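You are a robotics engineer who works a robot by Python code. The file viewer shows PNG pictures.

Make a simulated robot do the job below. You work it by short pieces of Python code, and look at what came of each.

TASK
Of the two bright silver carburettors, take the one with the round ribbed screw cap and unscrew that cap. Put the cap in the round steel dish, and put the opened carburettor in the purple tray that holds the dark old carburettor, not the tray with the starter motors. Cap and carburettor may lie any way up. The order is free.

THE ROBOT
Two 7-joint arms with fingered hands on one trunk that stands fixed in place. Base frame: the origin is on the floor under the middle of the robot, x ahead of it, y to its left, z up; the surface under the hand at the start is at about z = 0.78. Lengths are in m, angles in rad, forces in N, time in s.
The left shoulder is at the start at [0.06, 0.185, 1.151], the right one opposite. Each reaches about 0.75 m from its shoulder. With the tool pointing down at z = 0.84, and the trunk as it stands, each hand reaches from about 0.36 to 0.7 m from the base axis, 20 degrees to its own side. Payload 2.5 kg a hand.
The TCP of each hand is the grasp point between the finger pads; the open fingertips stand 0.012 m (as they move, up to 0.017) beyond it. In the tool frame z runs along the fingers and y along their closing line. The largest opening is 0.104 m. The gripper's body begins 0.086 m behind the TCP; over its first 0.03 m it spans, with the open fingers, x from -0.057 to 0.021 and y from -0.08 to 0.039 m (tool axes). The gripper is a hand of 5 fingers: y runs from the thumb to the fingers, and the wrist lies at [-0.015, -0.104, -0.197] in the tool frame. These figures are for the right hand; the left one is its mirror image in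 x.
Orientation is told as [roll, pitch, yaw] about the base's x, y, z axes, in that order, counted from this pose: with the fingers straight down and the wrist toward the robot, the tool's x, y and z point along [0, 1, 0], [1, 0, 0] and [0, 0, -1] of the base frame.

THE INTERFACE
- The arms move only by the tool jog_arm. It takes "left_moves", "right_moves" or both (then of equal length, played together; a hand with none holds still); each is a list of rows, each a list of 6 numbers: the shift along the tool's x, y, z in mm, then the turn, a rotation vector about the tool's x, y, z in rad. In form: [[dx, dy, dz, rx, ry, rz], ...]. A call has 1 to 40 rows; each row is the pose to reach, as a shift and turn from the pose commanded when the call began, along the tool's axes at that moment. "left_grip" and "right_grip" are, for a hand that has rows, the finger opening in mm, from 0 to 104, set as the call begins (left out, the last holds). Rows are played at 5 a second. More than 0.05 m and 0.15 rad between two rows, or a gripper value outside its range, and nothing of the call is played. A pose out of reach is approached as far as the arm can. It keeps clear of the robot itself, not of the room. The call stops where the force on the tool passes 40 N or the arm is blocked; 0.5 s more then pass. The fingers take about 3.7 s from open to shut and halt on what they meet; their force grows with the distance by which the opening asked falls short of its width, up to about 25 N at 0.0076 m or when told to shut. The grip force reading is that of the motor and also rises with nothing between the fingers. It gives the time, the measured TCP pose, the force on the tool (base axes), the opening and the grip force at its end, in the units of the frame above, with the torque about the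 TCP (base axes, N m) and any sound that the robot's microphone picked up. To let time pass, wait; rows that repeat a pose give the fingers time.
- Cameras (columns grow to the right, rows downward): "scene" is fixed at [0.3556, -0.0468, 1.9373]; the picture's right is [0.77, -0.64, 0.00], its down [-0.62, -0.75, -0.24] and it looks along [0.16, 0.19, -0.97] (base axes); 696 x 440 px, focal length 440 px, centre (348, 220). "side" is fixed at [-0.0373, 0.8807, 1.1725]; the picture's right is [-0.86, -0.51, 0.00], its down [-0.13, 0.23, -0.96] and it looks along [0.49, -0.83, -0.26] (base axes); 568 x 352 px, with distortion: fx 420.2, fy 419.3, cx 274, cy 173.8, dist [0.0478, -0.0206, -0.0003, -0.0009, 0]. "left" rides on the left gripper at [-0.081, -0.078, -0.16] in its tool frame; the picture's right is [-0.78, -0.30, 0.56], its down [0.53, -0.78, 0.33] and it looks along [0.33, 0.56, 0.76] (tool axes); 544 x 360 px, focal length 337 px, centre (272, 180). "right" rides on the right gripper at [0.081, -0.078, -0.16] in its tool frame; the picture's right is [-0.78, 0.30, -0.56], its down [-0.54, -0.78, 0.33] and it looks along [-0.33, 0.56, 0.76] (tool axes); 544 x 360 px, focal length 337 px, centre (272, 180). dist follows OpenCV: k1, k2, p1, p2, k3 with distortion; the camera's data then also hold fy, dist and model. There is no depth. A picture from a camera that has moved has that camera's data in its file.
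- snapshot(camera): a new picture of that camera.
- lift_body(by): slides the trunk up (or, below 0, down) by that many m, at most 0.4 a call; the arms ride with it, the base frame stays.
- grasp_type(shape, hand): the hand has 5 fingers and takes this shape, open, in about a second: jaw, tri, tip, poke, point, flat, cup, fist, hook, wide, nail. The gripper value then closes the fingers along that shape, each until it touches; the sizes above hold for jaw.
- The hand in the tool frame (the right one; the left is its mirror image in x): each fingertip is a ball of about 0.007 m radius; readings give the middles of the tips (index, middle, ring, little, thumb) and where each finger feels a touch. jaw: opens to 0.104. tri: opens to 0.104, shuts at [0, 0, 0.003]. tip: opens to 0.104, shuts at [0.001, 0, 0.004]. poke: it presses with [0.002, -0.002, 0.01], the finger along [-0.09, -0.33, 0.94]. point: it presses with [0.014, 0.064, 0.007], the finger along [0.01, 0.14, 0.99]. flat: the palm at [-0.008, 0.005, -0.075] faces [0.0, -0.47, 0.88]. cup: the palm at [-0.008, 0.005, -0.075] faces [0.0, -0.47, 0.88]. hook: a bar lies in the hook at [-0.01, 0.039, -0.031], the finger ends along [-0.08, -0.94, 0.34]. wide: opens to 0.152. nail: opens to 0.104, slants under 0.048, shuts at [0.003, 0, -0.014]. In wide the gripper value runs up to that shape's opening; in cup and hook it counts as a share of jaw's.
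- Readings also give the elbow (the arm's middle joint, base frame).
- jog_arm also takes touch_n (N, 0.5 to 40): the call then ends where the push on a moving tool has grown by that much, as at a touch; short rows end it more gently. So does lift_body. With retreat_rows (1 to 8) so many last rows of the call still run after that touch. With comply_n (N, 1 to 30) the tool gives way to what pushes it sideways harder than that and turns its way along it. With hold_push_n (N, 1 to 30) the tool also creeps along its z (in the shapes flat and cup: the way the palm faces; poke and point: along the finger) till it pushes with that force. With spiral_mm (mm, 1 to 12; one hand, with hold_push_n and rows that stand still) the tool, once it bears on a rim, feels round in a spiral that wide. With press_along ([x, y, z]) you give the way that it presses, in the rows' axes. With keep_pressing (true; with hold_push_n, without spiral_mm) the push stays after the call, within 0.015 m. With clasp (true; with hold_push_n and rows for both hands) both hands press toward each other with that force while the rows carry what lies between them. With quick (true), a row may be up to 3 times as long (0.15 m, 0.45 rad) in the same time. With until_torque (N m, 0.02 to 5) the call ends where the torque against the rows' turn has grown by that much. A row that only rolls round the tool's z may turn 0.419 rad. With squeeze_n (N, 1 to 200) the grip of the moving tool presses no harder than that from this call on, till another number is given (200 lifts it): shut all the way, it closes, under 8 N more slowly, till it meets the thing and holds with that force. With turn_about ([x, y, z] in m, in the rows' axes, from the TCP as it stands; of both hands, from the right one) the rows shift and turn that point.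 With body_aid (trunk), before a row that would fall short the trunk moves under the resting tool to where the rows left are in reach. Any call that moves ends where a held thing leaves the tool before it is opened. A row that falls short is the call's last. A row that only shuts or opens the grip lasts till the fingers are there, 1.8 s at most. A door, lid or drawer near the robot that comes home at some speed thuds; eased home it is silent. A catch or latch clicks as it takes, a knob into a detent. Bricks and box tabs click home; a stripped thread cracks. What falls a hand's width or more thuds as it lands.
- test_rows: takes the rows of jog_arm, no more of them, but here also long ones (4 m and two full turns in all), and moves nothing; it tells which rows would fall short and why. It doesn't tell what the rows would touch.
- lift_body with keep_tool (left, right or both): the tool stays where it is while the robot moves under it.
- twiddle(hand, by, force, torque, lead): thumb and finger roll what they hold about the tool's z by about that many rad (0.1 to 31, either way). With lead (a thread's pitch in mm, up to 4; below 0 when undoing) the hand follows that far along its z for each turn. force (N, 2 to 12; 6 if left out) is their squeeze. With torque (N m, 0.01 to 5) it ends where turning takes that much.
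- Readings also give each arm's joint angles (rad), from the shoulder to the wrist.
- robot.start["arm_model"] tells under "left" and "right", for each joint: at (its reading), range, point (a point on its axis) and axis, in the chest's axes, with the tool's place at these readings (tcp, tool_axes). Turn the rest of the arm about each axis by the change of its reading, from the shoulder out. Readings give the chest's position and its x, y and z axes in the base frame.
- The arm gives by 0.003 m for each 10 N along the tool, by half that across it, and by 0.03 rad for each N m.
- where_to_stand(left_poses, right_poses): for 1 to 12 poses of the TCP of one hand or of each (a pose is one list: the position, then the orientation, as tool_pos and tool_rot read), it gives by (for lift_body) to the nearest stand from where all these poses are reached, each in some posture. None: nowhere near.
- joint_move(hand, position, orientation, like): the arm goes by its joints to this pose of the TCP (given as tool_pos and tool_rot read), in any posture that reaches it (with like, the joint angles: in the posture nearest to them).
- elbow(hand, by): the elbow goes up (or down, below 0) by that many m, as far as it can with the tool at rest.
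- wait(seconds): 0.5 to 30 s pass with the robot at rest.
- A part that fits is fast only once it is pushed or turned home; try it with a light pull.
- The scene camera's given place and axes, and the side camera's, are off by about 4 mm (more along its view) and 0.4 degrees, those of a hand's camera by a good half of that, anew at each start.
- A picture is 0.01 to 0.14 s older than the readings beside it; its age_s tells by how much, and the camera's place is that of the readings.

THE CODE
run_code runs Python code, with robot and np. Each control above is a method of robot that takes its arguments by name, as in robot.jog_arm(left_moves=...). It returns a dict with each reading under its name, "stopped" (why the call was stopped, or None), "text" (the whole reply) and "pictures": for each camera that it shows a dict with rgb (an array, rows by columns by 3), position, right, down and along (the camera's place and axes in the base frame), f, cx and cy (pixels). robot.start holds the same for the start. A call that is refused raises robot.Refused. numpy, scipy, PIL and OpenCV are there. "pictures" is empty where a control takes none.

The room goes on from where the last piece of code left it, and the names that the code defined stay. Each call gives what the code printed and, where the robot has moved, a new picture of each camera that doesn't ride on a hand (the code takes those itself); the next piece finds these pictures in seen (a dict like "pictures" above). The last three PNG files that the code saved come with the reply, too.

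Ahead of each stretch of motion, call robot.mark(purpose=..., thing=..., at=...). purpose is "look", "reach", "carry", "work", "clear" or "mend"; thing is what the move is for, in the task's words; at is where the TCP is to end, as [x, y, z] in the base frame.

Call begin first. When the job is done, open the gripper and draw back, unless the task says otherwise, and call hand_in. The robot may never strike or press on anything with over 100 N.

Request:
begin()

```text
The code runs in /workdir/runs/start0.
t: 0.0
left_tool_pos: [0.2657, 0.3298, 1.1152]
left_tool_rot: [-0.002, 0.001, 0.0]
left_ft_force: [0.0, 0.6, -0.3]
left_ft_torque: [0.02, 0.0, 0.01]
left_width: 0.1037
left_finger_force: 0.0
left_shape: jaw
left_fingertips: [[-0.006, 0.0584, 0.0033], [0.0111, 0.0595, 0.0038], [0.0284, 0.0603, -0.0003], [0.0431, 0.0567, -0.0193], [0.0008, -0.0595, 0.0023]]
left_joint angles: [1.354, 2.053, -0.613, 2.32, 1.937, -1.438, 0.424]
left_elbow: [-0.0509, 0.4309, 1.1904]
right_tool_pos: [0.3775, 0.0574, 1.0559]
right_tool_rot: [0.0, 0.0, 0.0]
right_ft_force: [1.3, 0.4, 0.3]
right_ft_torque: [0.01, -0.03, 0.0]
right_width: 0.1037
right_finger_force: 0.1
right_shape: jaw
right_fingertips: [[0.0058, 0.0583, 0.003], [-0.0117, 0.0591, 0.0039], [-0.0284, 0.0588, 0.0005], [-0.0431, 0.0565, -0.0188], [-0.0001, -0.059, 0.0012]]
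right_joint angles: [2.117, 0.175, -1.656, 1.963, -1.702, 1.513, -1.342]
right_elbow: [0.2904, -0.2103, 1.2863]
trunk travel left (down, up): [-0.706, 0.144]
chest position: [0.0027, 0.0013, 1.1504]
chest axes: [[1.0, 0.0, -0.0021], [0.0, 1.0, -0.0019], [0.0021, 0.0019, 1.0]]
at 0 s; pictures: scene, side
```

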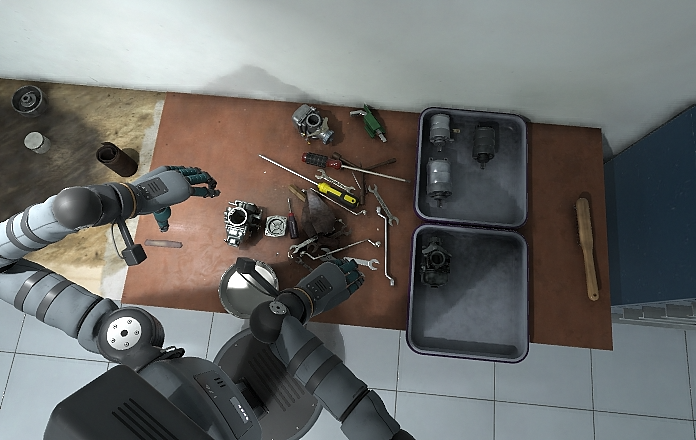

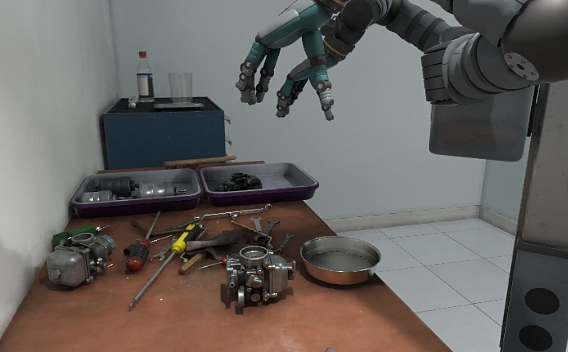

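```python
from PIL import Image
import cv2, json
print(robot.start.keys())
print(robot.start['arm_model'])
P=robot.start['pictures']
for k,v in P.items(): print(k,{a:b for a,b in v.items() if a!='rgb'})
def crop(p,box,s,name):
    im=Image.fromarray(np.asarray(p['rgb']).astype(np.uint8)).crop(box)
    im=im.resize((int(im.width*s),int(im.height*s)),Image.BICUBIC); im.save(name)
crop(P['scene'],(200,90,420,320),4.5,'a.png')
crop(P['side'],(30,200,400,330),3.5,'b.png')
L=robot.snapshot(camera='left'); R=robot.snapshot(camera='right')
print(L.keys())
Image.fromarray(np.vstack([L['pictures']['left']['rgb'],R['pictures']['right']['rgb']])).save('c.png')
```

```text
dict_keys(['stopped', 'text', 't', 'left_tool_pos', 'left_tool_rot', 'left_ft_force', 'left_ft_torque', 'left_width', 'left_finger_force', 'left_shape', 'left_fingertips', 'left_joint angles', 'left_elbow', 'right_tool_pos', 'right_tool_rot', 'right_ft_force', 'right_ft_torque', 'right_width', 'right_finger_force', 'right_shape', 'right_fingertips', 'right_joint angles', 'right_elbow', 'trunk travel left (down, up)', 'chest position', 'chest axes', 'pictures', 'arm_model'])
{'left': {'at': [1.3542, 2.05198, -0.61226, 2.31902, 1.93784, -1.43728, 0.42394], 'range': [[-1.15192, 2.96706], [-0.40143, 2.56563], [-2.56563, 2.56563], [0.03491, 2.51327], [-2.86234, 2.86234], [-2.00713, 2.00713], [-3.00197, 3.00197]], 'point': [[0.0575, 0.1226, 0.0003], [0.0575, 0.1828, 0.0004], [0.0209, 0.2546, 0.0086], [-0.0511, 0.4274, 0.0413], [0.0167, 0.4106, 0.088], [0.1554, 0.3397, 0.1641], [0.1887, 0.3398, 0.1203]], 'axis': [[0.0, -1.0, -0.0019], [0.2129, -0.0019, 0.9771], [0.4522, -0.8862, -0.1003], [0.5865, 0.3802, -0.7152], [-0.8002, 0.4089, -0.4388], [-0.3277, -0.9108, -0.2512], [-0.6044, -0.0023, 0.7967]], 'slides': [False, False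, False, False, False, False, False], 'tcp': [0.2605, 0.3252, -0.0328], 'tool_axes': [[-0.0001, 1.0, 0.0028], [1.0, 0.0001, 0.0032], [0.0032, 0.0028, -1.0]]}, 'right': {'at': [2.11726, 0.17436, -1.65544, 1.96437, -1.70222, 1.51355, -1.34286], 'range': [[-1.15192, 2.96706], [-0.40143, 2.56563], [-2.56563, 2.56563], [0.03491, 2.51327], [-2.86234, 2.86234], [-2.00713, 2.00713], [-3.00197, 3.00197]], 'point': [[0.0575, -0.127, -0.0002], [0.0575, -0.1872, -0.0003], [0.1256, -0.2014, 0.0413], [0.2883, -0.2147, 0.1387], [0.2934, -0.131, 0.1338], [0.2682, 0.0377, 0.1028], [0.3015, 0.0379, 0.059]], 'axis': [[0.0, -1.0, -0.0019], [0.5215, 0.0017, -0.8533], [0.8403, -0.1745, 0.5132], [-0.5071, 0.0817, 0.858], [-0.1452, 0.9732, -0.1784], [-0.7758, -0.2239, -0.5899], [0.6047, 0.0029, -0.7964]], 'slides': [False, False, False, False, False, False, False], 'tcp': [0.3734, 0.0535, -0.094], 'tool_axes': [[-0.0001, 1.0, 0.0036], [1.0, 0.0001, 0.0036], [0.0036, 0.0036, -1.0]]}}
scene {'position': array([ 0.3556, -0.0468,  1.9373]), 'right': array([ 0.7697, -0.6385,  0.    ]), 'down': array([-0.6192, -0.7464, -0.2438]), 'along': array([ 0.1557,  0.1877, -0.9698]), 'f': 439.8, 'cx': 348.0, 'cy': 220.0, 'age_s': 0.045}
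right {'position': array([0.2998, 0.1386, 1.2152]), 'right': array([ 0.2966, -0.7763,  0.5561]), 'down': array([-0.7764, -0.5351, -0.333 ]), 'along': array([ 0.5561, -0.3331, -0.7615]), 'f': 336.6, 'cx': 272.0, 'cy': 180.0, 'age_s': 0.018}
left {'position': array([0.1877, 0.2491, 1.2757]), 'right': array([-0.2957, -0.7771, -0.5554]), 'down': array([-0.7776,  0.5336, -0.3325]), 'along': array([ 0.5549,  0.3336, -0.7622]), 'f': 336.6, 'cx': 272.0, 'cy': 180.0, 'age_s': 0.036}
side {'position': array([-0.0373,  0.8807,  1.1725]), 'right': array([-0.8601, -0.5101,  0.    ]), 'down': array([-0.1338,  0.2256, -0.965 ]), 'along': array([ 0.4923, -0.83  , -0.2622]), 'f': 420.2, 'cx': 274.0, 'cy': 173.8, 'fy': 419.3, 'dist': array([ 0.0478, -0.0206, -0.0003, -0.0009,  0.    ]), 'model': 'radial', 'age_s': 0.077}
dict_keys(['stopped', 'text', 'taken', 'pictures'])
at 0 s; pictures: a.png, b.png, c.png
```

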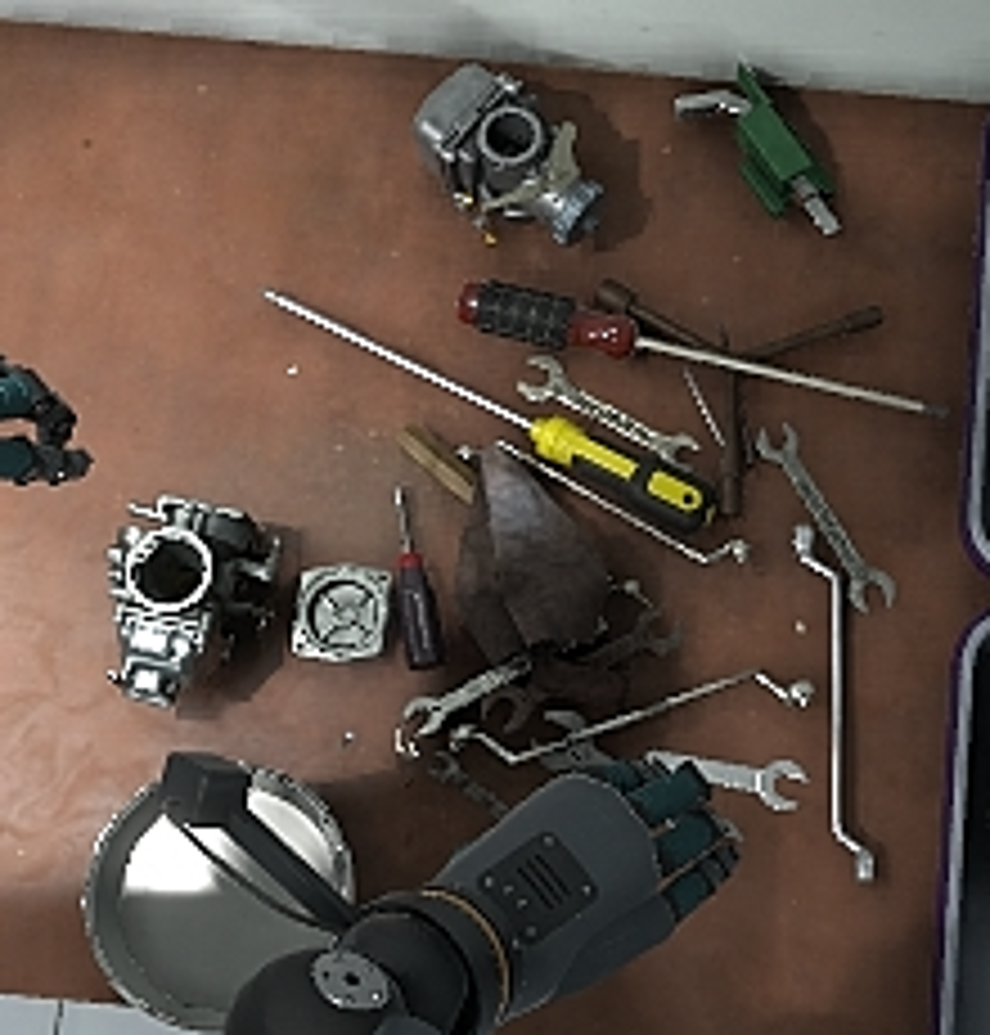

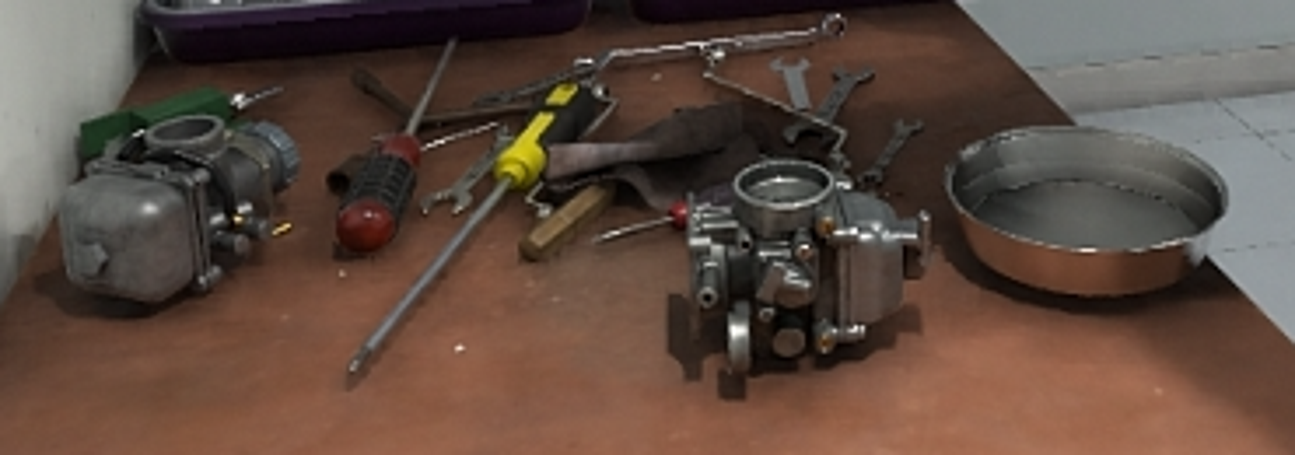

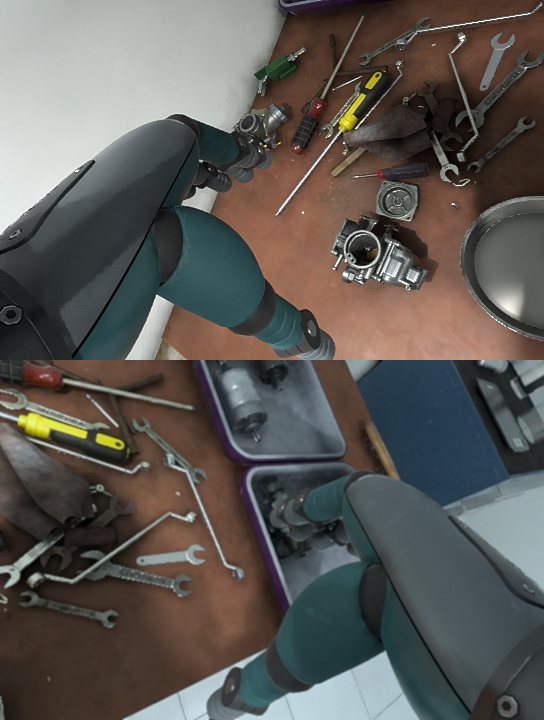

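```python
S0=P['scene']; D0=P['side']; L0=L['pictures']['left']; R0=R['pictures']['right']
def avg(cam,n=8):
    ps=[robot.snapshot(camera=cam)['pictures'][cam] for i in range(n)]
    p=dict(ps[-1]); p['rgb']=np.mean([np.asarray(q['rgb'],float) for q in ps],0).round().astype(np.uint8); return p
S0=avg('scene');D0=avg('side');L0=avg('left')
def gcrop(p,box,s,name=None,step=10,gamma=0.8,pts=None):
    a=(255*(np.asarray(p['rgb'])/255.)**gamma).astype(np.uint8)
    x0,y0,x1,y1=box
    im=cv2.resize(a[y0:y1,x0:x1],None,fx=s,fy=s,interpolation=cv2.INTER_CUBIC)
    for x in range((x0//step+1)*step,x1,step):
        X=int((x-x0+0.5)*s); cv2.line(im,(X,0),(X,10),(255,255,0),1); cv2.putText(im,str(x),(X-12,22),0,0.4,(255,255,0),1)
    for y in range((y0//step+1)*step,y1,step):
        Y=int((y-y0+0.5)*s); cv2.line(im,(0,Y),(10,Y),(255,255,0),1); cv2.putText(im,str(y),(12,Y+4),0,0.4,(255,255,0),1)
    if pts is not None:
        for q in pts:
            u,v=proj(p,q[:3]); col=tuple(int(c) for c in q[3]) if len(q)>3 else (255,0,0)
            cv2.circle(im,(int((u-x0+0.5)*s),int((v-y0+0.5)*s)),2,col,-1)
    if name: Image.fromarray(im).save(name)
    return im
def ray(p,u,v):
    x=(u-p['cx'])/p['f']; y=(v-p['cy'])/p.get('fy',p['f'])
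    if 'dist' in p:
        K=np.array([[p['f'],0,p['cx']],[0,p['fy'],p['cy']],[0,0,1]])
        x,y=cv2.undistortPoints(np.array([[[u,v]]],float),K,np.array(p['dist']))[0,0]
    d=np.array(p['along'])+x*np.array(p['right'])+y*np.array(p['down']); return np.array(p['position']),d/np.linalg.norm(d)
def proj(p,X):
    d=np.array(X,float)-p['position']; c=np.array([d@p['right'],d@p['down'],d@p['along']])
    if 'dist' in p:
        K=np.array([[p['f'],0,p['cx']],[0,p['fy'],p['cy']],[0,0,1]])
        return cv2.projectPoints(c[None],np.zeros(3),np.zeros(3),K,np.array(p['dist']))[0][0,0]
    return np.array([p['cx']+p['f']*c[0]/c[2],p['cy']+p['f']*c[1]/c[2]])
def onz(p,u,v,z):
    o,d=ray(p,u,v); return o+d*(z-o[2])/d[2]
def tri(*obs):
    A=np.zeros((3,3));b=np.zeros(3);rs=[]
    for p,u,v in obs:
        o,d=ray(p,u,v);M=np.eye(3)-np.outer(d,d);A+=M;b+=M@o;rs.append((o,M))
    X=np.linalg.solve(A,b); return X.round(4),[round(float(np.linalg.norm(M@(X-o))),4) for o,M in rs]
gcrop(S0,(280,90,360,160),12,'a.png')
gcrop(D0,(35,215,135,300),10,'b.png')
gcrop(L0,(220,85,310,165),10,'c.png')
```

```text
at 0 s; pictures: a.png, b.png, c.png
```

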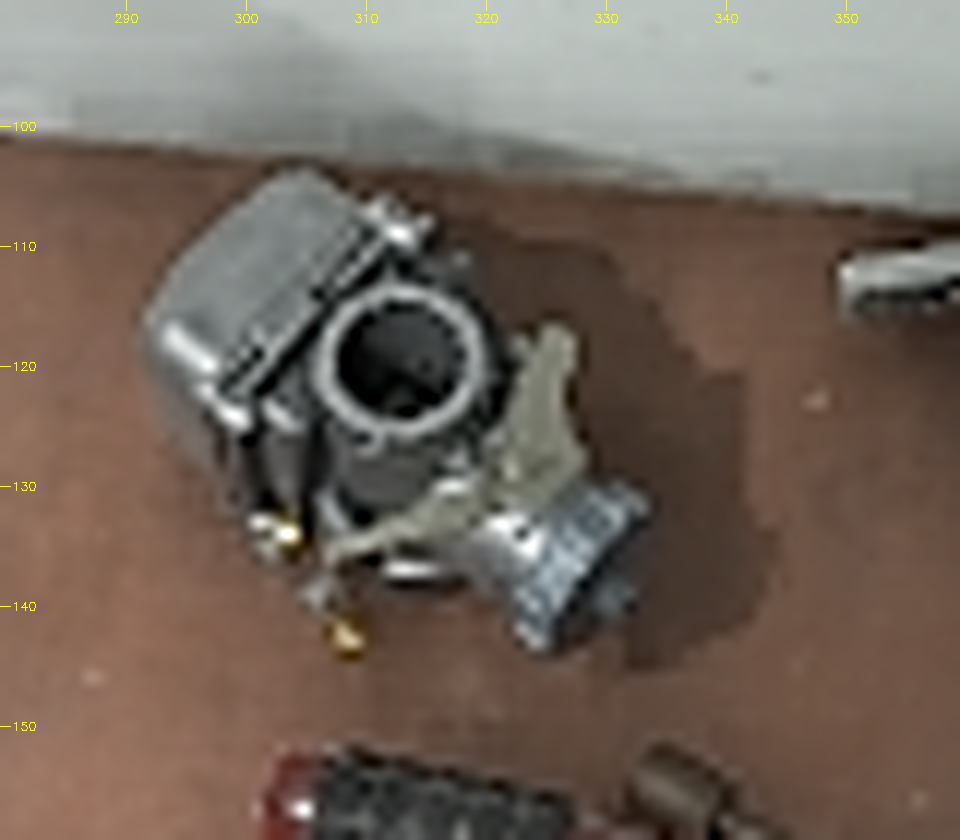

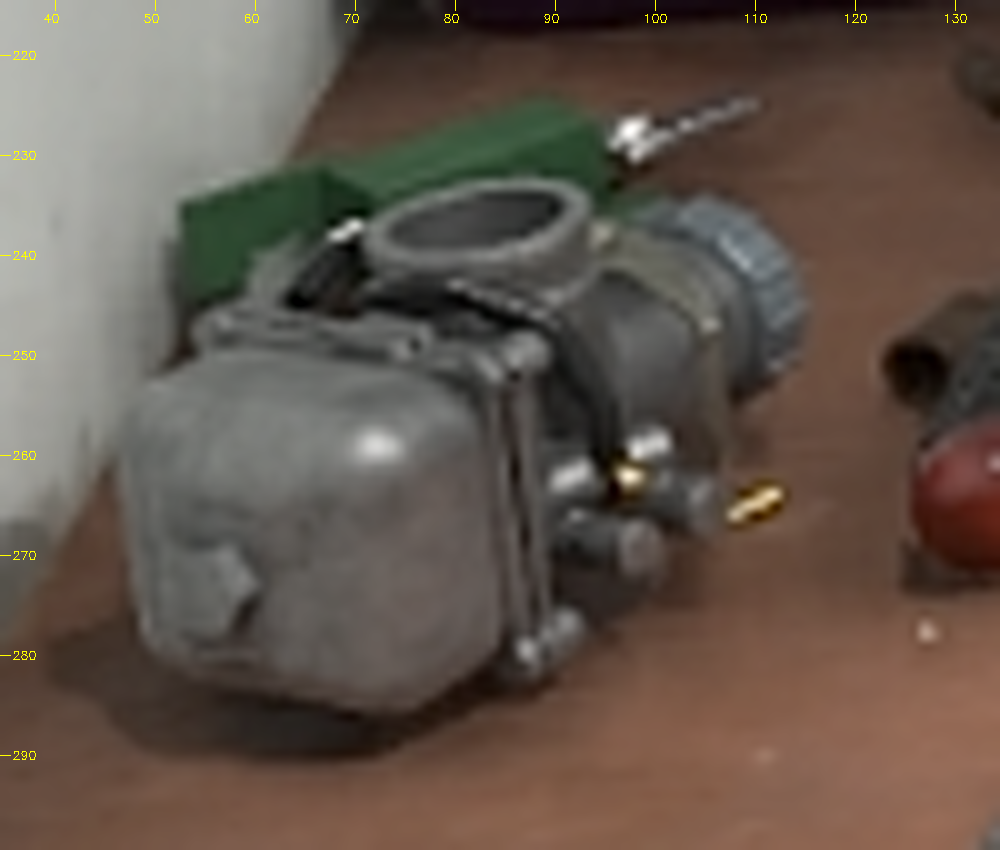

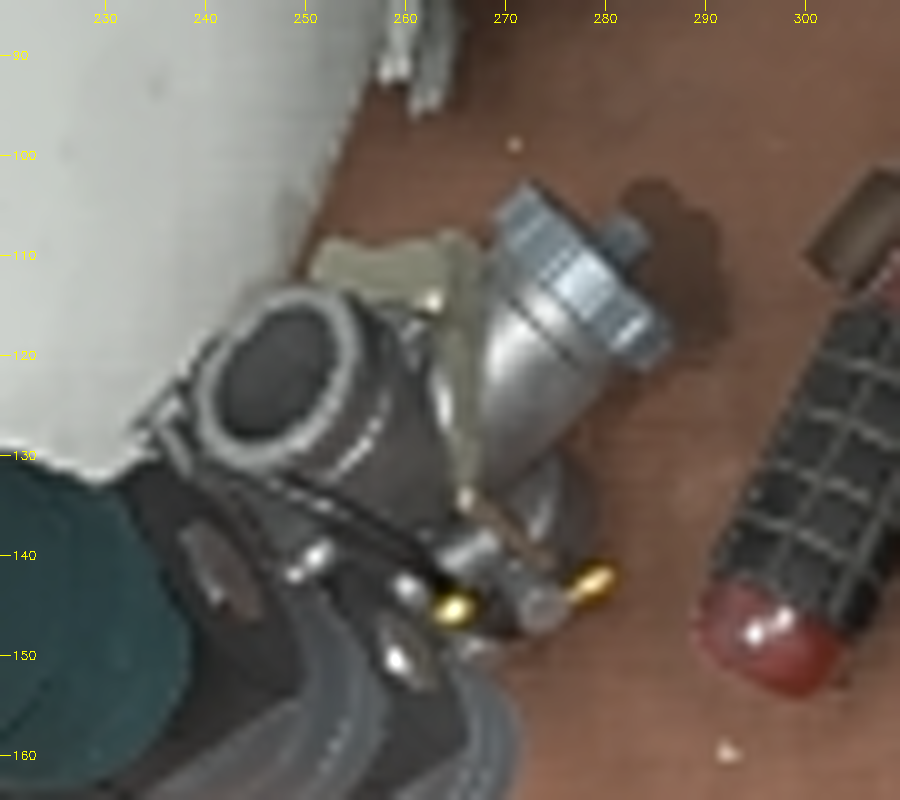

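```python
print('bore',tri((S0,312.8,119.5),(D0,82.3,236.7),(L0,247.3,122.3)))
print('pipe',tri((S0,308,142.5),(D0,110,264.8),(L0,278.5,143)))
print('screw',tri((S0,303.5,134),(D0,97.3,262),(L0,265,145.5)))
print('nipple',tri((S0,330.5,139.5),(L0,282.5,107.5)))
print('capc',tri((S0,327.5,136.5),(L0,277.5,112.3),(D0,106,244.5)))
print('crumb',tri((S0,347.5,123),(L0,271,99)))
print('crumb2',tri((D0,127,277.7),(L0,292.2,160)))
print('crumb3',tri((S0,264.5,172),(D0,161,299)))
for n,uv in dict(wall1=(200,94),wall2=(300,102.5),wall3=(360,107.5),wall4=(600,128),front1=(122,304),front2=(612,349),dish=(248,288),trayA=(412,226),trayB=(528,232),trayC=(528,361),trayD=(407,352),dark=(434,262),othercarb=(240,222)).items():
    print(n,onz(S0,*uv,0.78).round(3),onz(S0,*uv,0.82).round(3))
gcrop(S0,(390,200,560,380),5,'a.png',20)
gcrop(D0,(170,140,400,300),4,'b.png',20)
```

```text
bore (array([0.635 , 0.4379, 0.8559]), [0.0008, 0.0004, 0.0008])
pipe (array([0.5955, 0.4165, 0.8001]), [0.0009, 0.0009, 0.0016])
screw (array([0.5988, 0.4388, 0.8144]), [0.0011, 0.0005, 0.001])
nipple (array([0.6422, 0.3734, 0.8247]), [0.0004, 0.0004])
capc (array([0.6429, 0.3871, 0.8194]), [0.0008, 0.0018, 0.0021])
crumb (array([0.722 , 0.3977, 0.7859]), [0.0007, 0.0007])
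crumb2 (array([0.5587, 0.4114, 0.7807]), [0.001, 0.001])
crumb3 (array([0.4504, 0.4322, 0.7804]), [0.0002, 0.0002])
wall1 [0.451 0.746 0.78 ] [0.448 0.718 0.82 ]
wall2 [0.659 0.538 0.78 ] [0.648 0.517 0.82 ]
wall3 [0.783 0.414 0.78 ] [0.768 0.398 0.82 ]
wall4 [ 1.27  -0.075  0.78 ] [ 1.239 -0.074  0.82 ]
front1 [-0.052  0.378  0.78 ] [-0.038  0.364  0.82 ]
front2 [ 0.84  -0.507  0.78 ] [ 0.824 -0.492  0.82 ]
dish [0.223 0.203 0.78 ] [0.228 0.194 0.82 ]
trayA [0.664 0.054 0.78 ] [0.653 0.05  0.82 ]
trayB [ 0.893 -0.158  0.78 ] [ 0.875 -0.154  0.82 ]
trayC [ 0.656 -0.392  0.78 ] [ 0.646 -0.38   0.82 ]
trayD [ 0.437 -0.182  0.78 ] [ 0.434 -0.177  0.82 ]
dark [ 0.644 -0.057  0.78 ] [ 0.634 -0.056  0.82 ]
othercarb [0.313 0.36  0.78 ] [0.314 0.346 0.82 ]
at 0 s; pictures: a.png, b.png
```

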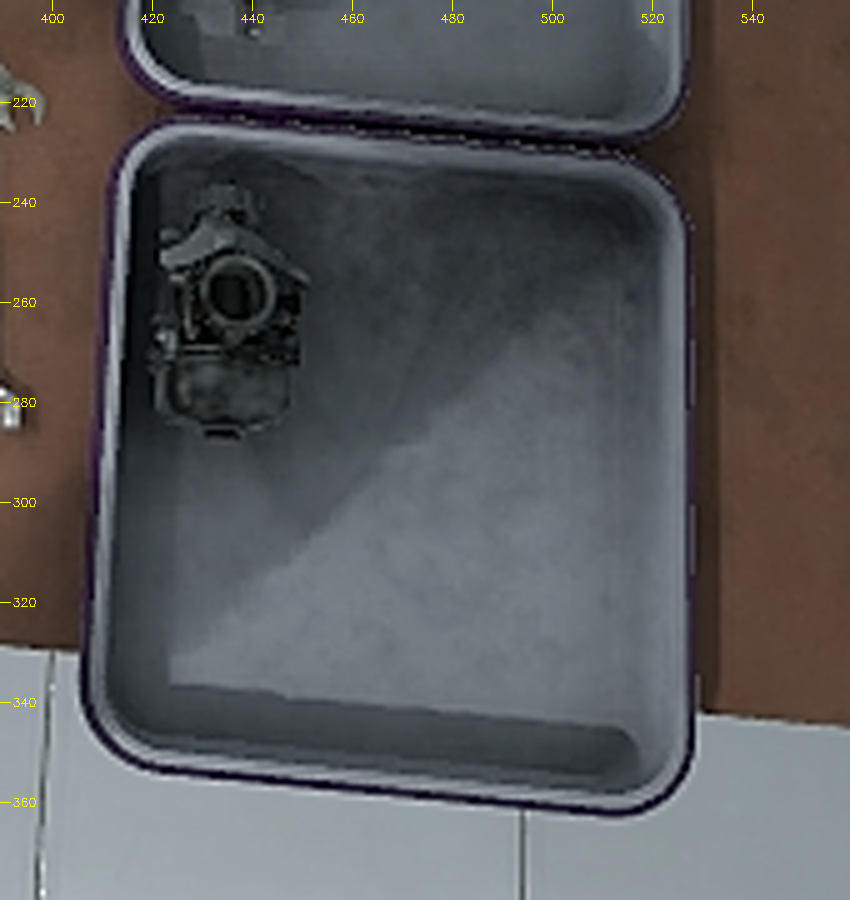

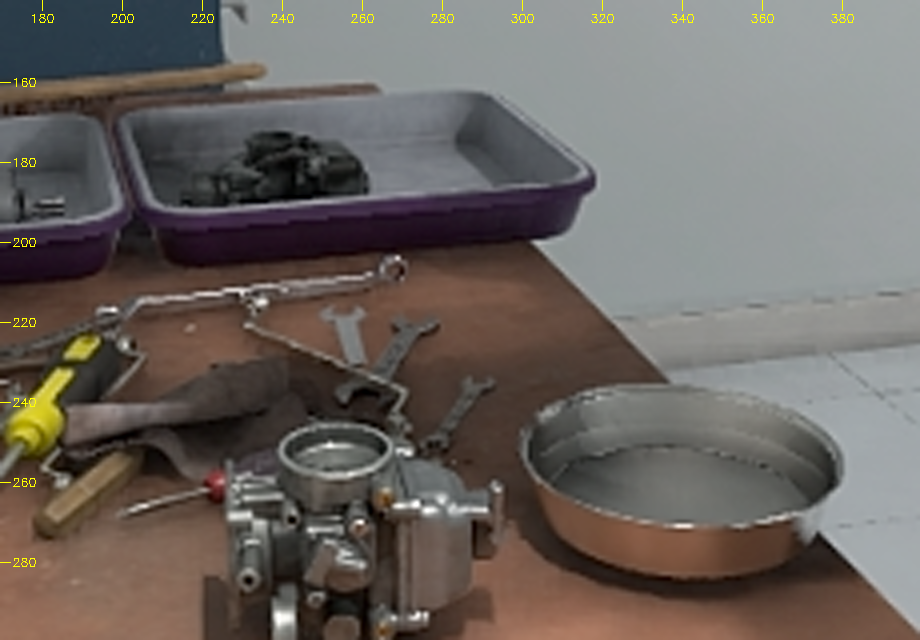

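```python
print('flange near',tri((S0,298.5,123.5),(D0,86,250),(L0,250,141)))
print('flange far',tri((S0,312.3,108.3),(D0,57,246.5),(L0,235.5,126)))
print('lever pivot',tri((S0,322,128.5),(D0,94.5,238),(L0,262.7,114.5)))
print('lever end',tri((S0,307.5,135.5),(D0,105.3,246.7),(L0,266,134.3)))
print('lever far',tri((S0,325.5,117),(L0,251,110.5)))
for uv in [(292,116),(304.5,103.5),(297,121.5),(309.5,107.5)]: print(onz(S0,*uv,0.845).round(4))
for uv in [(324,143.5),(333.5,131.5),(322,141),(330.5,129.5)]: print('cap',onz(S0,*uv,0.82).round(4))
for uv in [(272,102.5),(286.7,118.5),(269,106),(283.5,121.5)]: print('capL',onz(L0,*uv,0.82).round(4))
for uv in [(70,220),(63,230),(45,262),(37,276)]: print('wallD',onz(D0,*uv,0.78).round(4), onz(D0,*uv,0.78)[:2].sum())
for uv in [(256,94),(250,110),(200,225),(165,335)]: print('wallL',onz(L0,*uv,0.78).round(4), onz(L0,*uv,0.78)[:2].sum())
gcrop(D0,(220,0,420,130),5,'a.png',20)
gcrop(S0,(90,140,240,280),6,'b.png',20)
gcrop(L0,(0,0,544,360),2,'c.png',50)
```

```text
flange near (array([0.602 , 0.4549, 0.845 ]), [0.0035, 0.0014, 0.0042])
flange far (array([0.6595, 0.4708, 0.8439]), [0.0022, 0.0017, 0.0017])
lever pivot (array([0.6419, 0.4087, 0.8405]), [0.0014, 0.0006, 0.0011])
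lever end (array([0.5994, 0.419 , 0.8367]), [0.001, 0.0005, 0.0013])
lever far (array([0.6688, 0.4271, 0.8436]), [0.0003, 0.0003])
[0.6    0.4867 0.845 ]
[0.6495 0.4945 0.845 ]
[0.6004 0.4651 0.845 ]
[0.6526 0.4762 0.845 ]
cap [0.6223 0.3777 0.82  ]
cap [0.6649 0.3888 0.82  ]
cap [0.6228 0.387  0.82  ]
cap [0.6624 0.3987 0.82  ]
capL [0.6755 0.3892 0.82  ]
capL [0.6173 0.3761 0.82  ]
capL [0.6729 0.3978 0.82  ]
capL [0.616  0.3841 0.82  ]
wallD [0.914  0.2818 0.78  ] 1.1957920004248197
wallD [0.8694 0.3302 0.78  ] 1.1996252994981425
wallD [0.749  0.4484 0.78  ] 1.1974139005514113
wallD [0.7078 0.4892 0.78  ] 1.196923033106916
wallL [0.7723 0.4275 0.78  ] 1.1998209812506322
wallL [0.7432 0.4555 0.78  ] 1.1986399972188888
wallL [0.5583 0.6607 0.78  ] 1.2189632441328826
wallL [0.3828 0.8036 0.78  ] 1.1864087871927276
at 0 s; pictures: a.png, b.png, c.png
```

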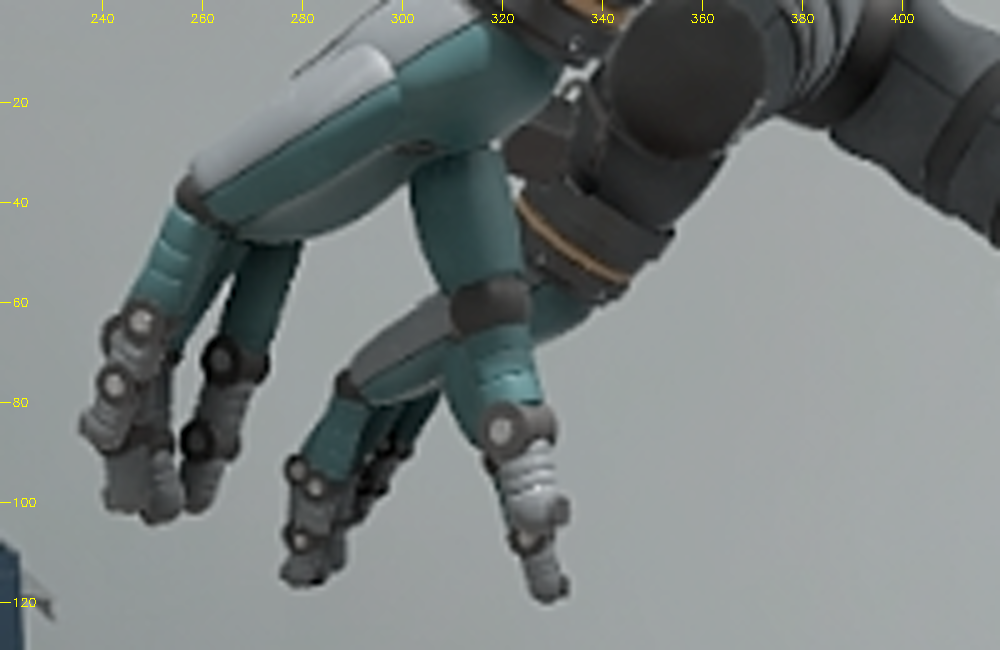

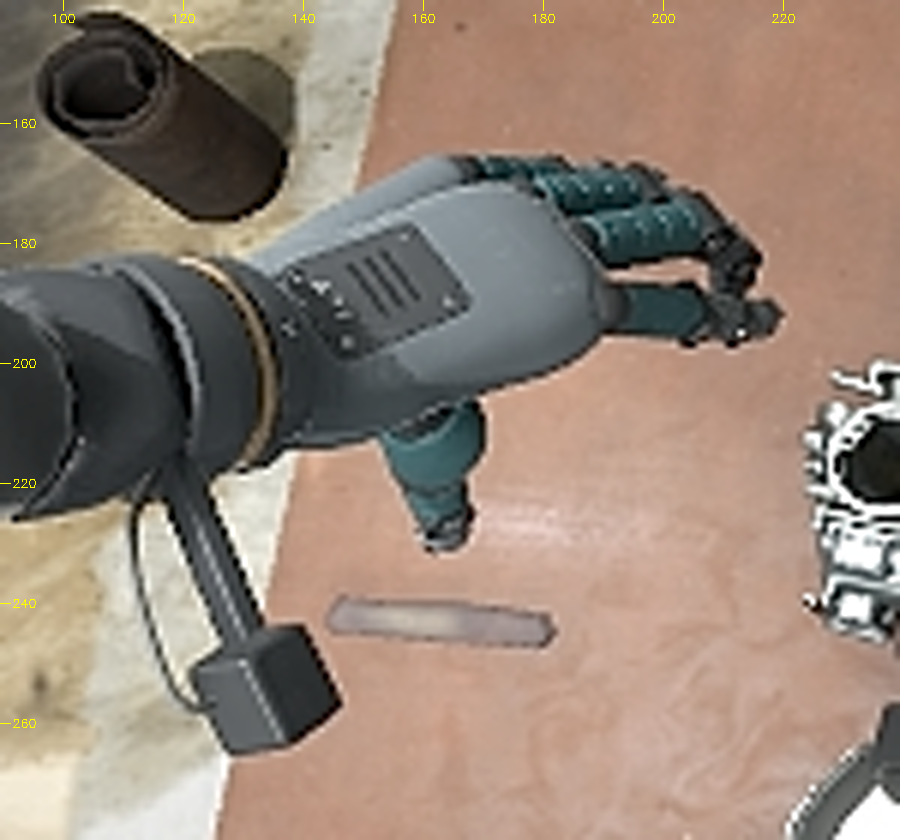

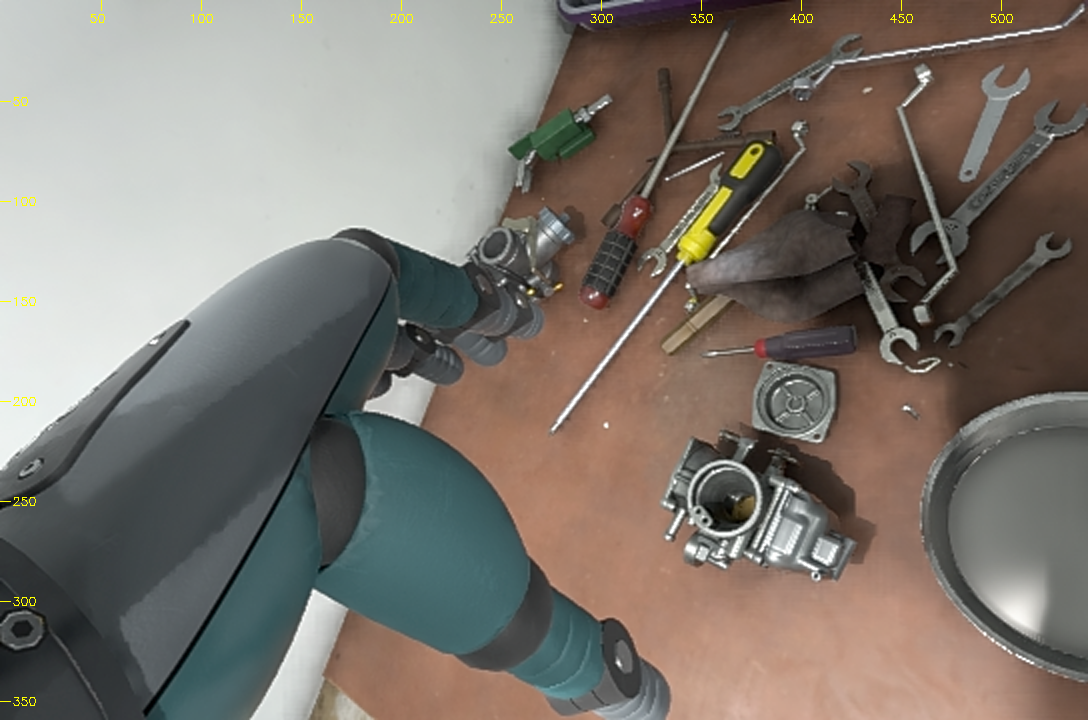

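```python
from scipy.spatial.transform import Rotation as Ro, Slerp
from scipy.optimize import least_squares
B0=np.array([[0,1,0],[1,0,0],[0,0,-1.]]).T
def Rm(rpy): return Ro.from_euler('xyz',rpy).as_matrix()@B0
def rpy(R): return Ro.from_matrix(R@B0.T).as_euler('xyz')
AM=robot.start['arm_model']
CH=np.array(robot.start['chest position']); CA=np.array(robot.start['chest axes']).T
def rot(a,t):
    a=np.array(a,float)/np.linalg.norm(a); K=np.array([[0,-a[2],a[1]],[a[2],0,-a[0]],[-a[1],a[0],0]]); return np.eye(3)+np.sin(t)*K+(1-np.cos(t))*K@K
def fk(h,q,dz=0,full=False):
    m=AM[h]; R=np.eye(3); t=np.zeros(3); pts=[];axs=[]
    for i in range(7):
        p=np.array(m['point'][i]); pts.append(CA@(R@p+t)+CH+[0,0,dz]); axs.append(CA@R@np.array(m['axis'][i]))
        Ri=rot(m['axis'][i],q[i]-m['at'][i]); t=t+R@(p-Ri@p); R=R@Ri
    p=CA@(R@np.array(m['tcp'])+t)+CH+[0,0,dz]; Rt=CA@R@np.array(m['tool_axes']).T
    return (p,Rt,np.array(pts),np.array(axs)) if full else (p,Rt)
def ik(h,p,R,q0,dz=0,it=60,mid=0.03):
    q=np.array(q0,float); rg=np.array(AM[h]['range']); lo=rg[:,0]+0.05; hi=rg[:,1]-0.05
    for k in range(it):
        pp,RR,pts,axs=fk(h,q,dz,True)
        e=np.r_[p-pp,0.2*Ro.from_matrix(R@RR.T).as_rotvec()]
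        if np.linalg.norm(e)<3e-4 and k>2: break
        J=np.vstack([np.cross(axs,pp-pts).T,0.2*axs.T])
        Ji=J.T@np.linalg.inv(J@J.T+1e-4*np.eye(6))
        u=(q-rg.mean(1))/(rg[:,1]-rg[:,0])*2
        dq=Ji@e+(np.eye(7)-Ji@J)@(-mid*5*u**7)
        dq*=min(1,0.25/np.abs(dq).max()); q=np.clip(q+dq,lo,hi)
    return q,np.linalg.norm(e)
print(fk('left',robot.start['left_joint angles'])[0],fk('right',robot.start['right_joint angles'])[0])
yaw=np.radians(13); bv=np.array([np.cos(yaw),np.sin(yaw),0]); av=np.array([-np.sin(yaw),np.cos(yaw),0]); O=np.array([0.635,0.438,0.82])
G=O+0.04*av
for pd in (10,15,18,20,25):
    o=[0,-np.radians(pd),yaw]
    q,e=ik('left',G,Rm(o),robot.start['left_joint angles'],it=200)
    w=robot.where_to_stand(left_poses=[list(G)+o])
    print(pd,Rm(o)[:,2].round(2),q.round(2),round(e,4),w['text'])
for yw in (40,70,90):
    print(robot.where_to_stand(right_poses=[[0.235,0.19,0.80,0,0,np.radians(yw)]])['text'])
print(robot.where_to_stand(left_poses=[[0.57,-0.14,0.826,0,-np.radians(18),np.radians(-35)]])['text'])
# overlay model
def circ(c,n,r,k=24):
    n=np.array(n,float);n/=np.linalg.norm(n);u=np.cross(n,[0.3,0.2,0.9]);u/=np.linalg.norm(u);v=np.cross(n,u)
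    return [c+r*(np.cos(t)*u+np.sin(t)*v) for t in np.linspace(0,2*np.pi,k,endpoint=False)]
def model(O,av,bv):
    zv=np.cross(bv,av); pts=[]
    pts+=[(*p,(255,0,0)) for p in circ(O+0.036*zv,zv,0.0185)]
    pts+=[(*p,(0,255,0)) for p in circ(O-0.047*av,av,0.021)+circ(O-0.057*av,av,0.021)]
    for a in (0.028,0.06):
        for t in np.linspace(-1,1,9):
            for s in (-1,1):
                pts+=[(*(O+a*av+s*0.029*bv+t*0.026*zv),(0,255,255)),(*(O+a*av+t*0.029*bv+s*0.026*zv),(0,255,255))]
    return pts
M=model(O,av,bv)
gcrop(S0,(280,90,360,160),12,'a.png',pts=M);gcrop(D0,(35,215,135,300),10,'b.png',pts=M);gcrop(L0,(220,85,310,165),10,'c.png',pts=M);
```

```text
[0.26279681 0.32670889 1.11602534] [0.37635052 0.05454465 1.05554162]
10 [ 0.17  0.04 -0.98] [ 1.14  0.65 -1.02  0.25  1.53 -0.52 -0.43] 0.0069 by: None
15 [ 0.25  0.06 -0.97] [ 1.1   0.71 -1.13  0.37  1.66 -0.4  -0.4 ] 0.0002 by: -0.2
18 [ 0.3   0.07 -0.95] [ 1.07  0.78 -1.25  0.49  1.7  -0.3  -0.3 ] 0.0002 by: -0.2
20 [ 0.33  0.08 -0.94] [ 1.08  0.81 -1.34  0.55  1.75 -0.23 -0.27] 0.0002 by: -0.2
25 [ 0.41  0.1  -0.91] [ 1.18  0.86 -1.79  0.64  0.9   0.03  0.93] 0.0002 by: -0.2
by: 0.0
by: 0.0
by: 0.0
by: 0.0
at 0 s; pictures: scene, side, a.png, b.png, c.png
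```

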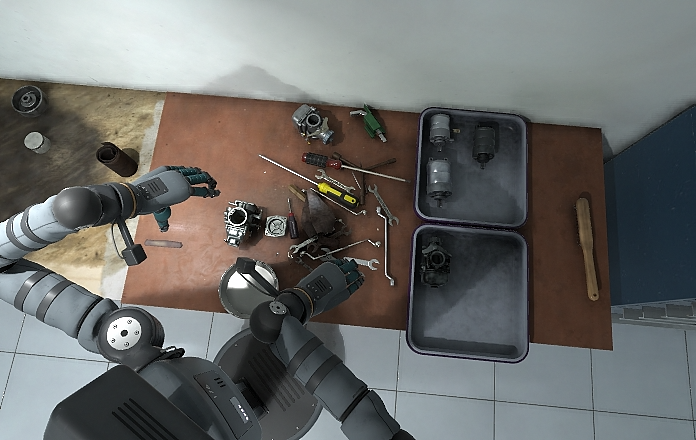

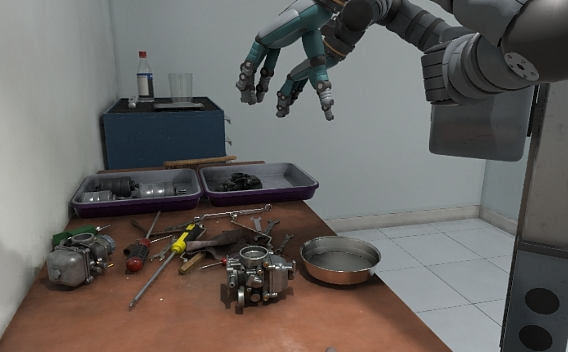

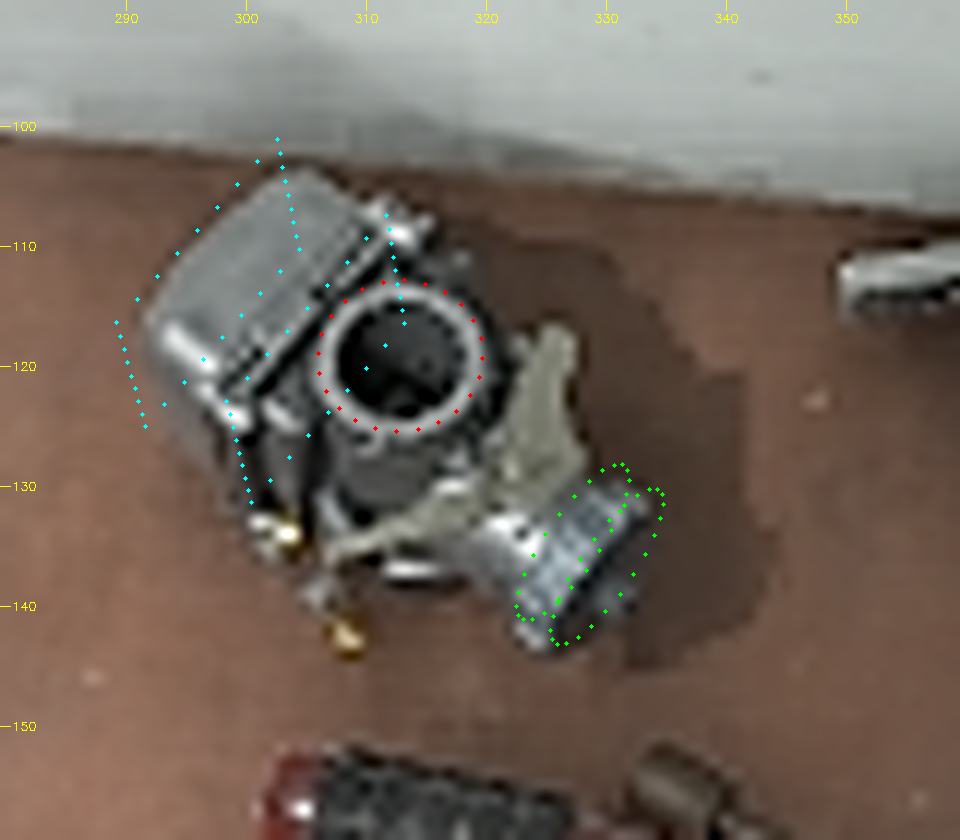

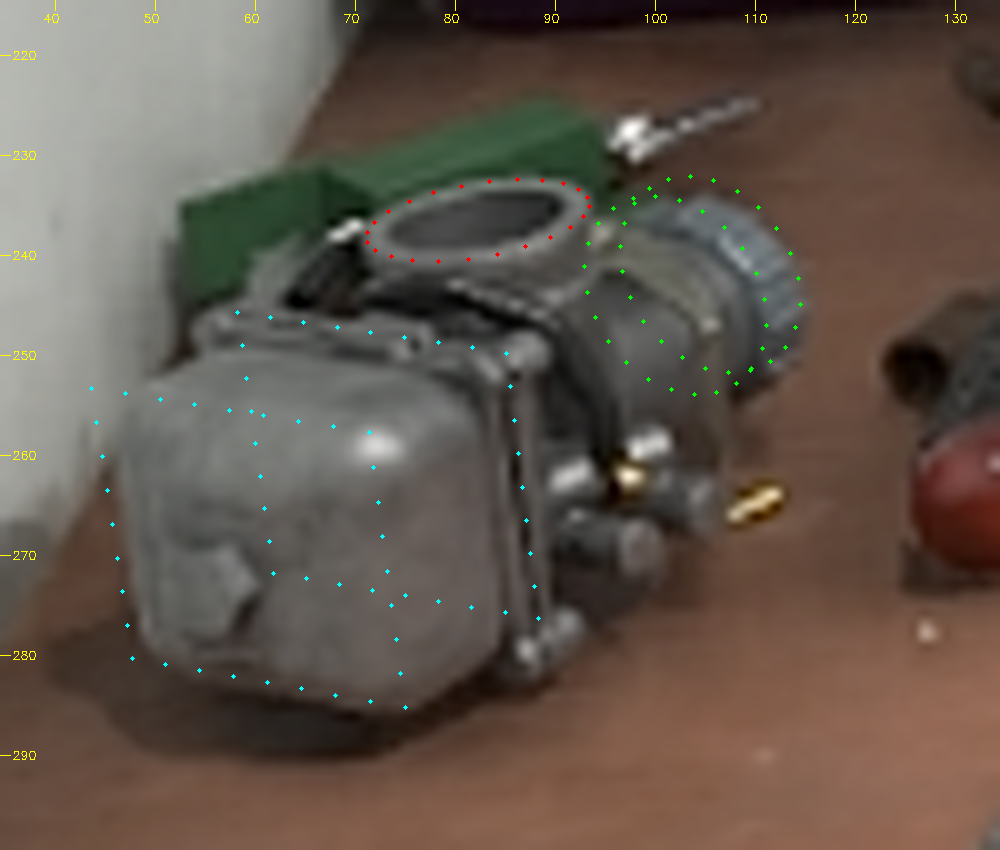

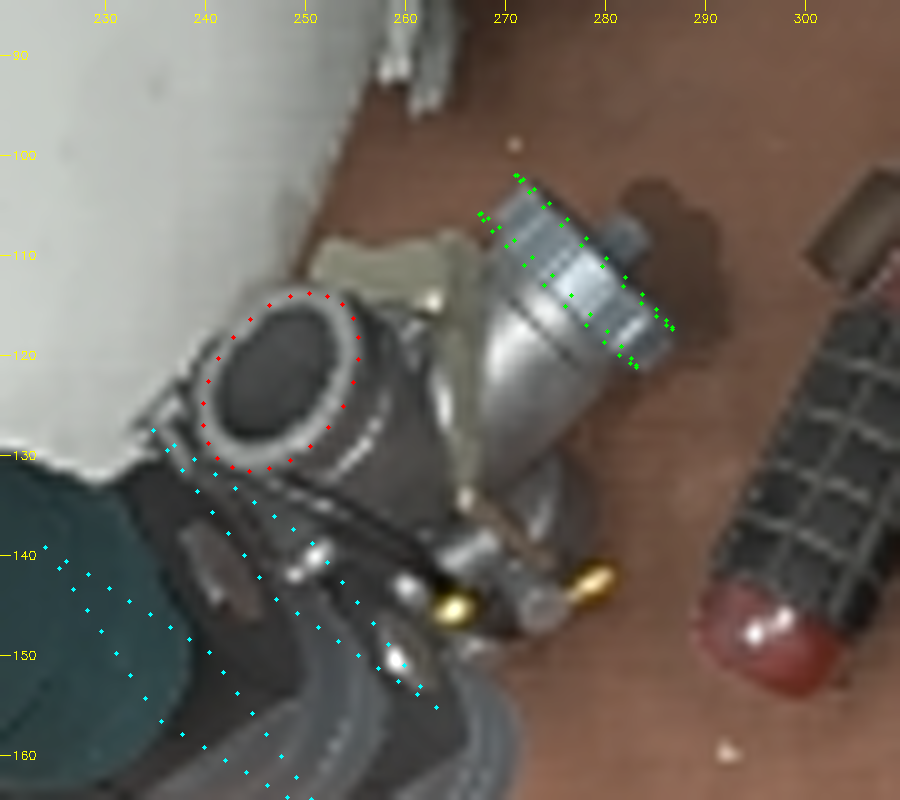

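```python
yaw=np.radians(12); bv=np.array([np.cos(yaw),np.sin(yaw),0]); av=np.array([-np.sin(yaw),np.cos(yaw),0]); O=np.array([0.635,0.438,0.8185])
st=dict(robot.start)
CMD={h:(np.array(st[h+'_tool_pos']),Rm(st[h+'_tool_rot'])) for h in ('left','right')}
def rows_for(h,poses):
    p0,R0=CMD[h]
    return [list(map(float,np.r_[1000*R0.T@(p-p0),Ro.from_matrix(R0.T@R).as_rotvec()])) for p,R in poses]
G=O+0.039*av
for pd in (15,18,22,26,30):
    o=[0,-np.radians(pd),yaw]; Rg=Rm(o)
    pre=G+np.array([0,0,0.075])-0.015*bv
    r=robot.test_rows(left_moves=rows_for('left',[(pre,Rg),(G,Rg)]))
    print(pd,r['text'], robot.where_to_stand(left_poses=[list(G)+o])['text'])
```

```text
15 every row is in reach
left fingertips at the last pose, as now bent (base frame): [[0.682, 0.481, 0.832], [0.68, 0.498, 0.832], [0.676, 0.515, 0.836], [0.666, 0.528, 0.853], [0.57, 0.464, 0.803]] by: -0.2
18 every row is in reach
left fingertips at the last pose, as now bent (base frame): [[0.682, 0.481, 0.835], [0.679, 0.498, 0.835], [0.676, 0.515, 0.839], [0.664, 0.527, 0.856], [0.571, 0.464, 0.8]] by: -0.2
22 every row is in reach
left fingertips at the last pose, as now bent (base frame): [[0.68, 0.481, 0.839], [0.678, 0.498, 0.839], [0.674, 0.514, 0.843], [0.661, 0.527, 0.859], [0.573, 0.464, 0.796]] by: -0.2
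26 every row is in reach
left fingertips at the last pose, as now bent (base frame): [[0.679, 0.48, 0.843], [0.677, 0.497, 0.842], [0.672, 0.514, 0.847], [0.659, 0.526, 0.862], [0.575, 0.464, 0.792]] by: -0.2
30 every row is in reach
left fingertips at the last pose, as now bent (base frame): [[0.677, 0.48, 0.847], [0.675, 0.497, 0.846], [0.671, 0.513, 0.85], [0.656, 0.526, 0.865], [0.577, 0.465, 0.789]] by: -0.2
at 0 s; pictures: scene, side
```

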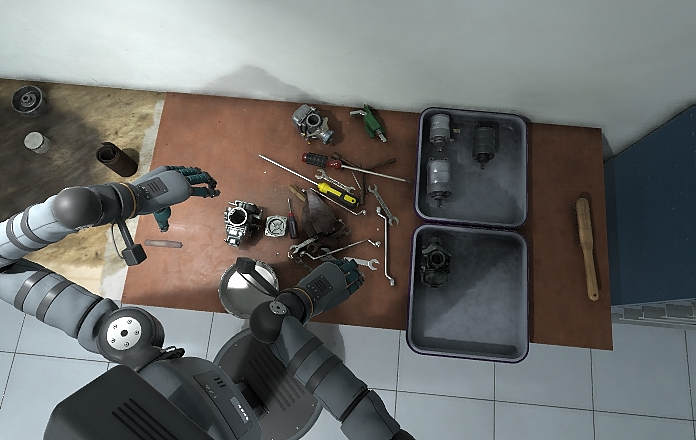

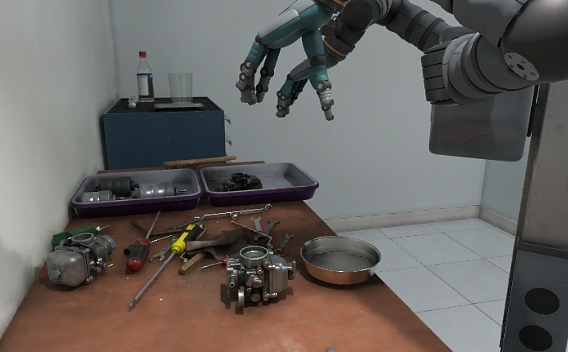

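```python
import time
def Rright(n,phi):
    z=-np.array(n,float)/np.linalg.norm(n); y=np.array([0,0,1.])-z*z[2]; y/=np.linalg.norm(y); x=np.cross(y,z)
    return np.c_[x,y,z]@rot([0,0,1],phi)   # phi=0: fingers on top, thumb below
def nvec(az,el):
    az,el=np.radians([az,el]); return np.array([-np.sin(az)*np.cos(el),-np.cos(az)*np.cos(el),np.sin(el)])
def sweep(c,n,phi0=0):
    p0,R0=CMD['right']; q=np.array(st['right_joint angles']); R1=Rright(n,np.radians(phi0))
    sl=Slerp([0,1],Ro.from_matrix([R0,R1]))
    for t in np.linspace(0,1,8)[1:]:
        q,e=ik('right',p0+(c-p0)*t,sl(t).as_matrix(),q,it=15)
    if e>2e-3: return None
    out={phi0:q}
    for s in (1,-1):
        qq=q
        for k in range(1,25):
            ph=phi0+s*15*k
            q2,e=ik('right',c,Rright(n,np.radians(ph)),qq,it=15)
            if e>1e-3 or np.abs(q2-qq).max()>0.9: break
            qq=q2; out[ph]=qq
    return out
t0=time.time()
for c in ([0.45,0.12,0.98],[0.5,0.18,0.98],[0.45,0.2,1.0],[0.55,0.1,0.98]):
    for az in (10,30,50):
        s=''
        for el in (0,20,40,60):
            o=sweep(np.array(c),nvec(az,el))
            s+=f' el{el}:'+(str((min(o),max(o))) if o else 'x')
        print(c,az,s)
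print(time.time()-t0)
```

```text
[0.45, 0.12, 0.98] 10  el0:(-30, 360) el20:(-45, 75) el40:(-75, 60) el60:(-60, 210)
[0.45, 0.12, 0.98] 30  el0:x el20:(-30, 45) el40:(-90, 15) el60:(-90, 330)
[0.45, 0.12, 0.98] 50  el0:x el20:x el40:x el60:x
[0.5, 0.18, 0.98] 10  el0:x el20:(-30, 75) el40:(-45, 60) el60:(-30, 135)
[0.5, 0.18, 0.98] 30  el0:x el20:x el40:(-90, 15) el60:(-75, 105)
[0.5, 0.18, 0.98] 50  el0:x el20:x el40:x el60:(-75, 75)
[0.45, 0.2, 1.0] 10  el0:(-30, 90) el20:(-60, 60) el40:(-90, 45) el60:(-60, 135)
[0.45, 0.2, 1.0] 30  el0:x el20:x el40:(-105, 0) el60:(-75, 105)
[0.45, 0.2, 1.0] 50  el0:x el20:x el40:x el60:(-90, 60)
[0.55, 0.1, 0.98] 10  el0:x el20:(0, 210) el40:(-15, 180) el60:x
[0.55, 0.1, 0.98] 30  el0:x el20:(-45, 60) el40:(-90, 30) el60:(-60, 150)
[0.55, 0.1, 0.98] 50  el0:x el20:x el40:x el60:(-60, 120)
1.3065435886383057
at 0 s; pictures: none, as the robot has not moved
```

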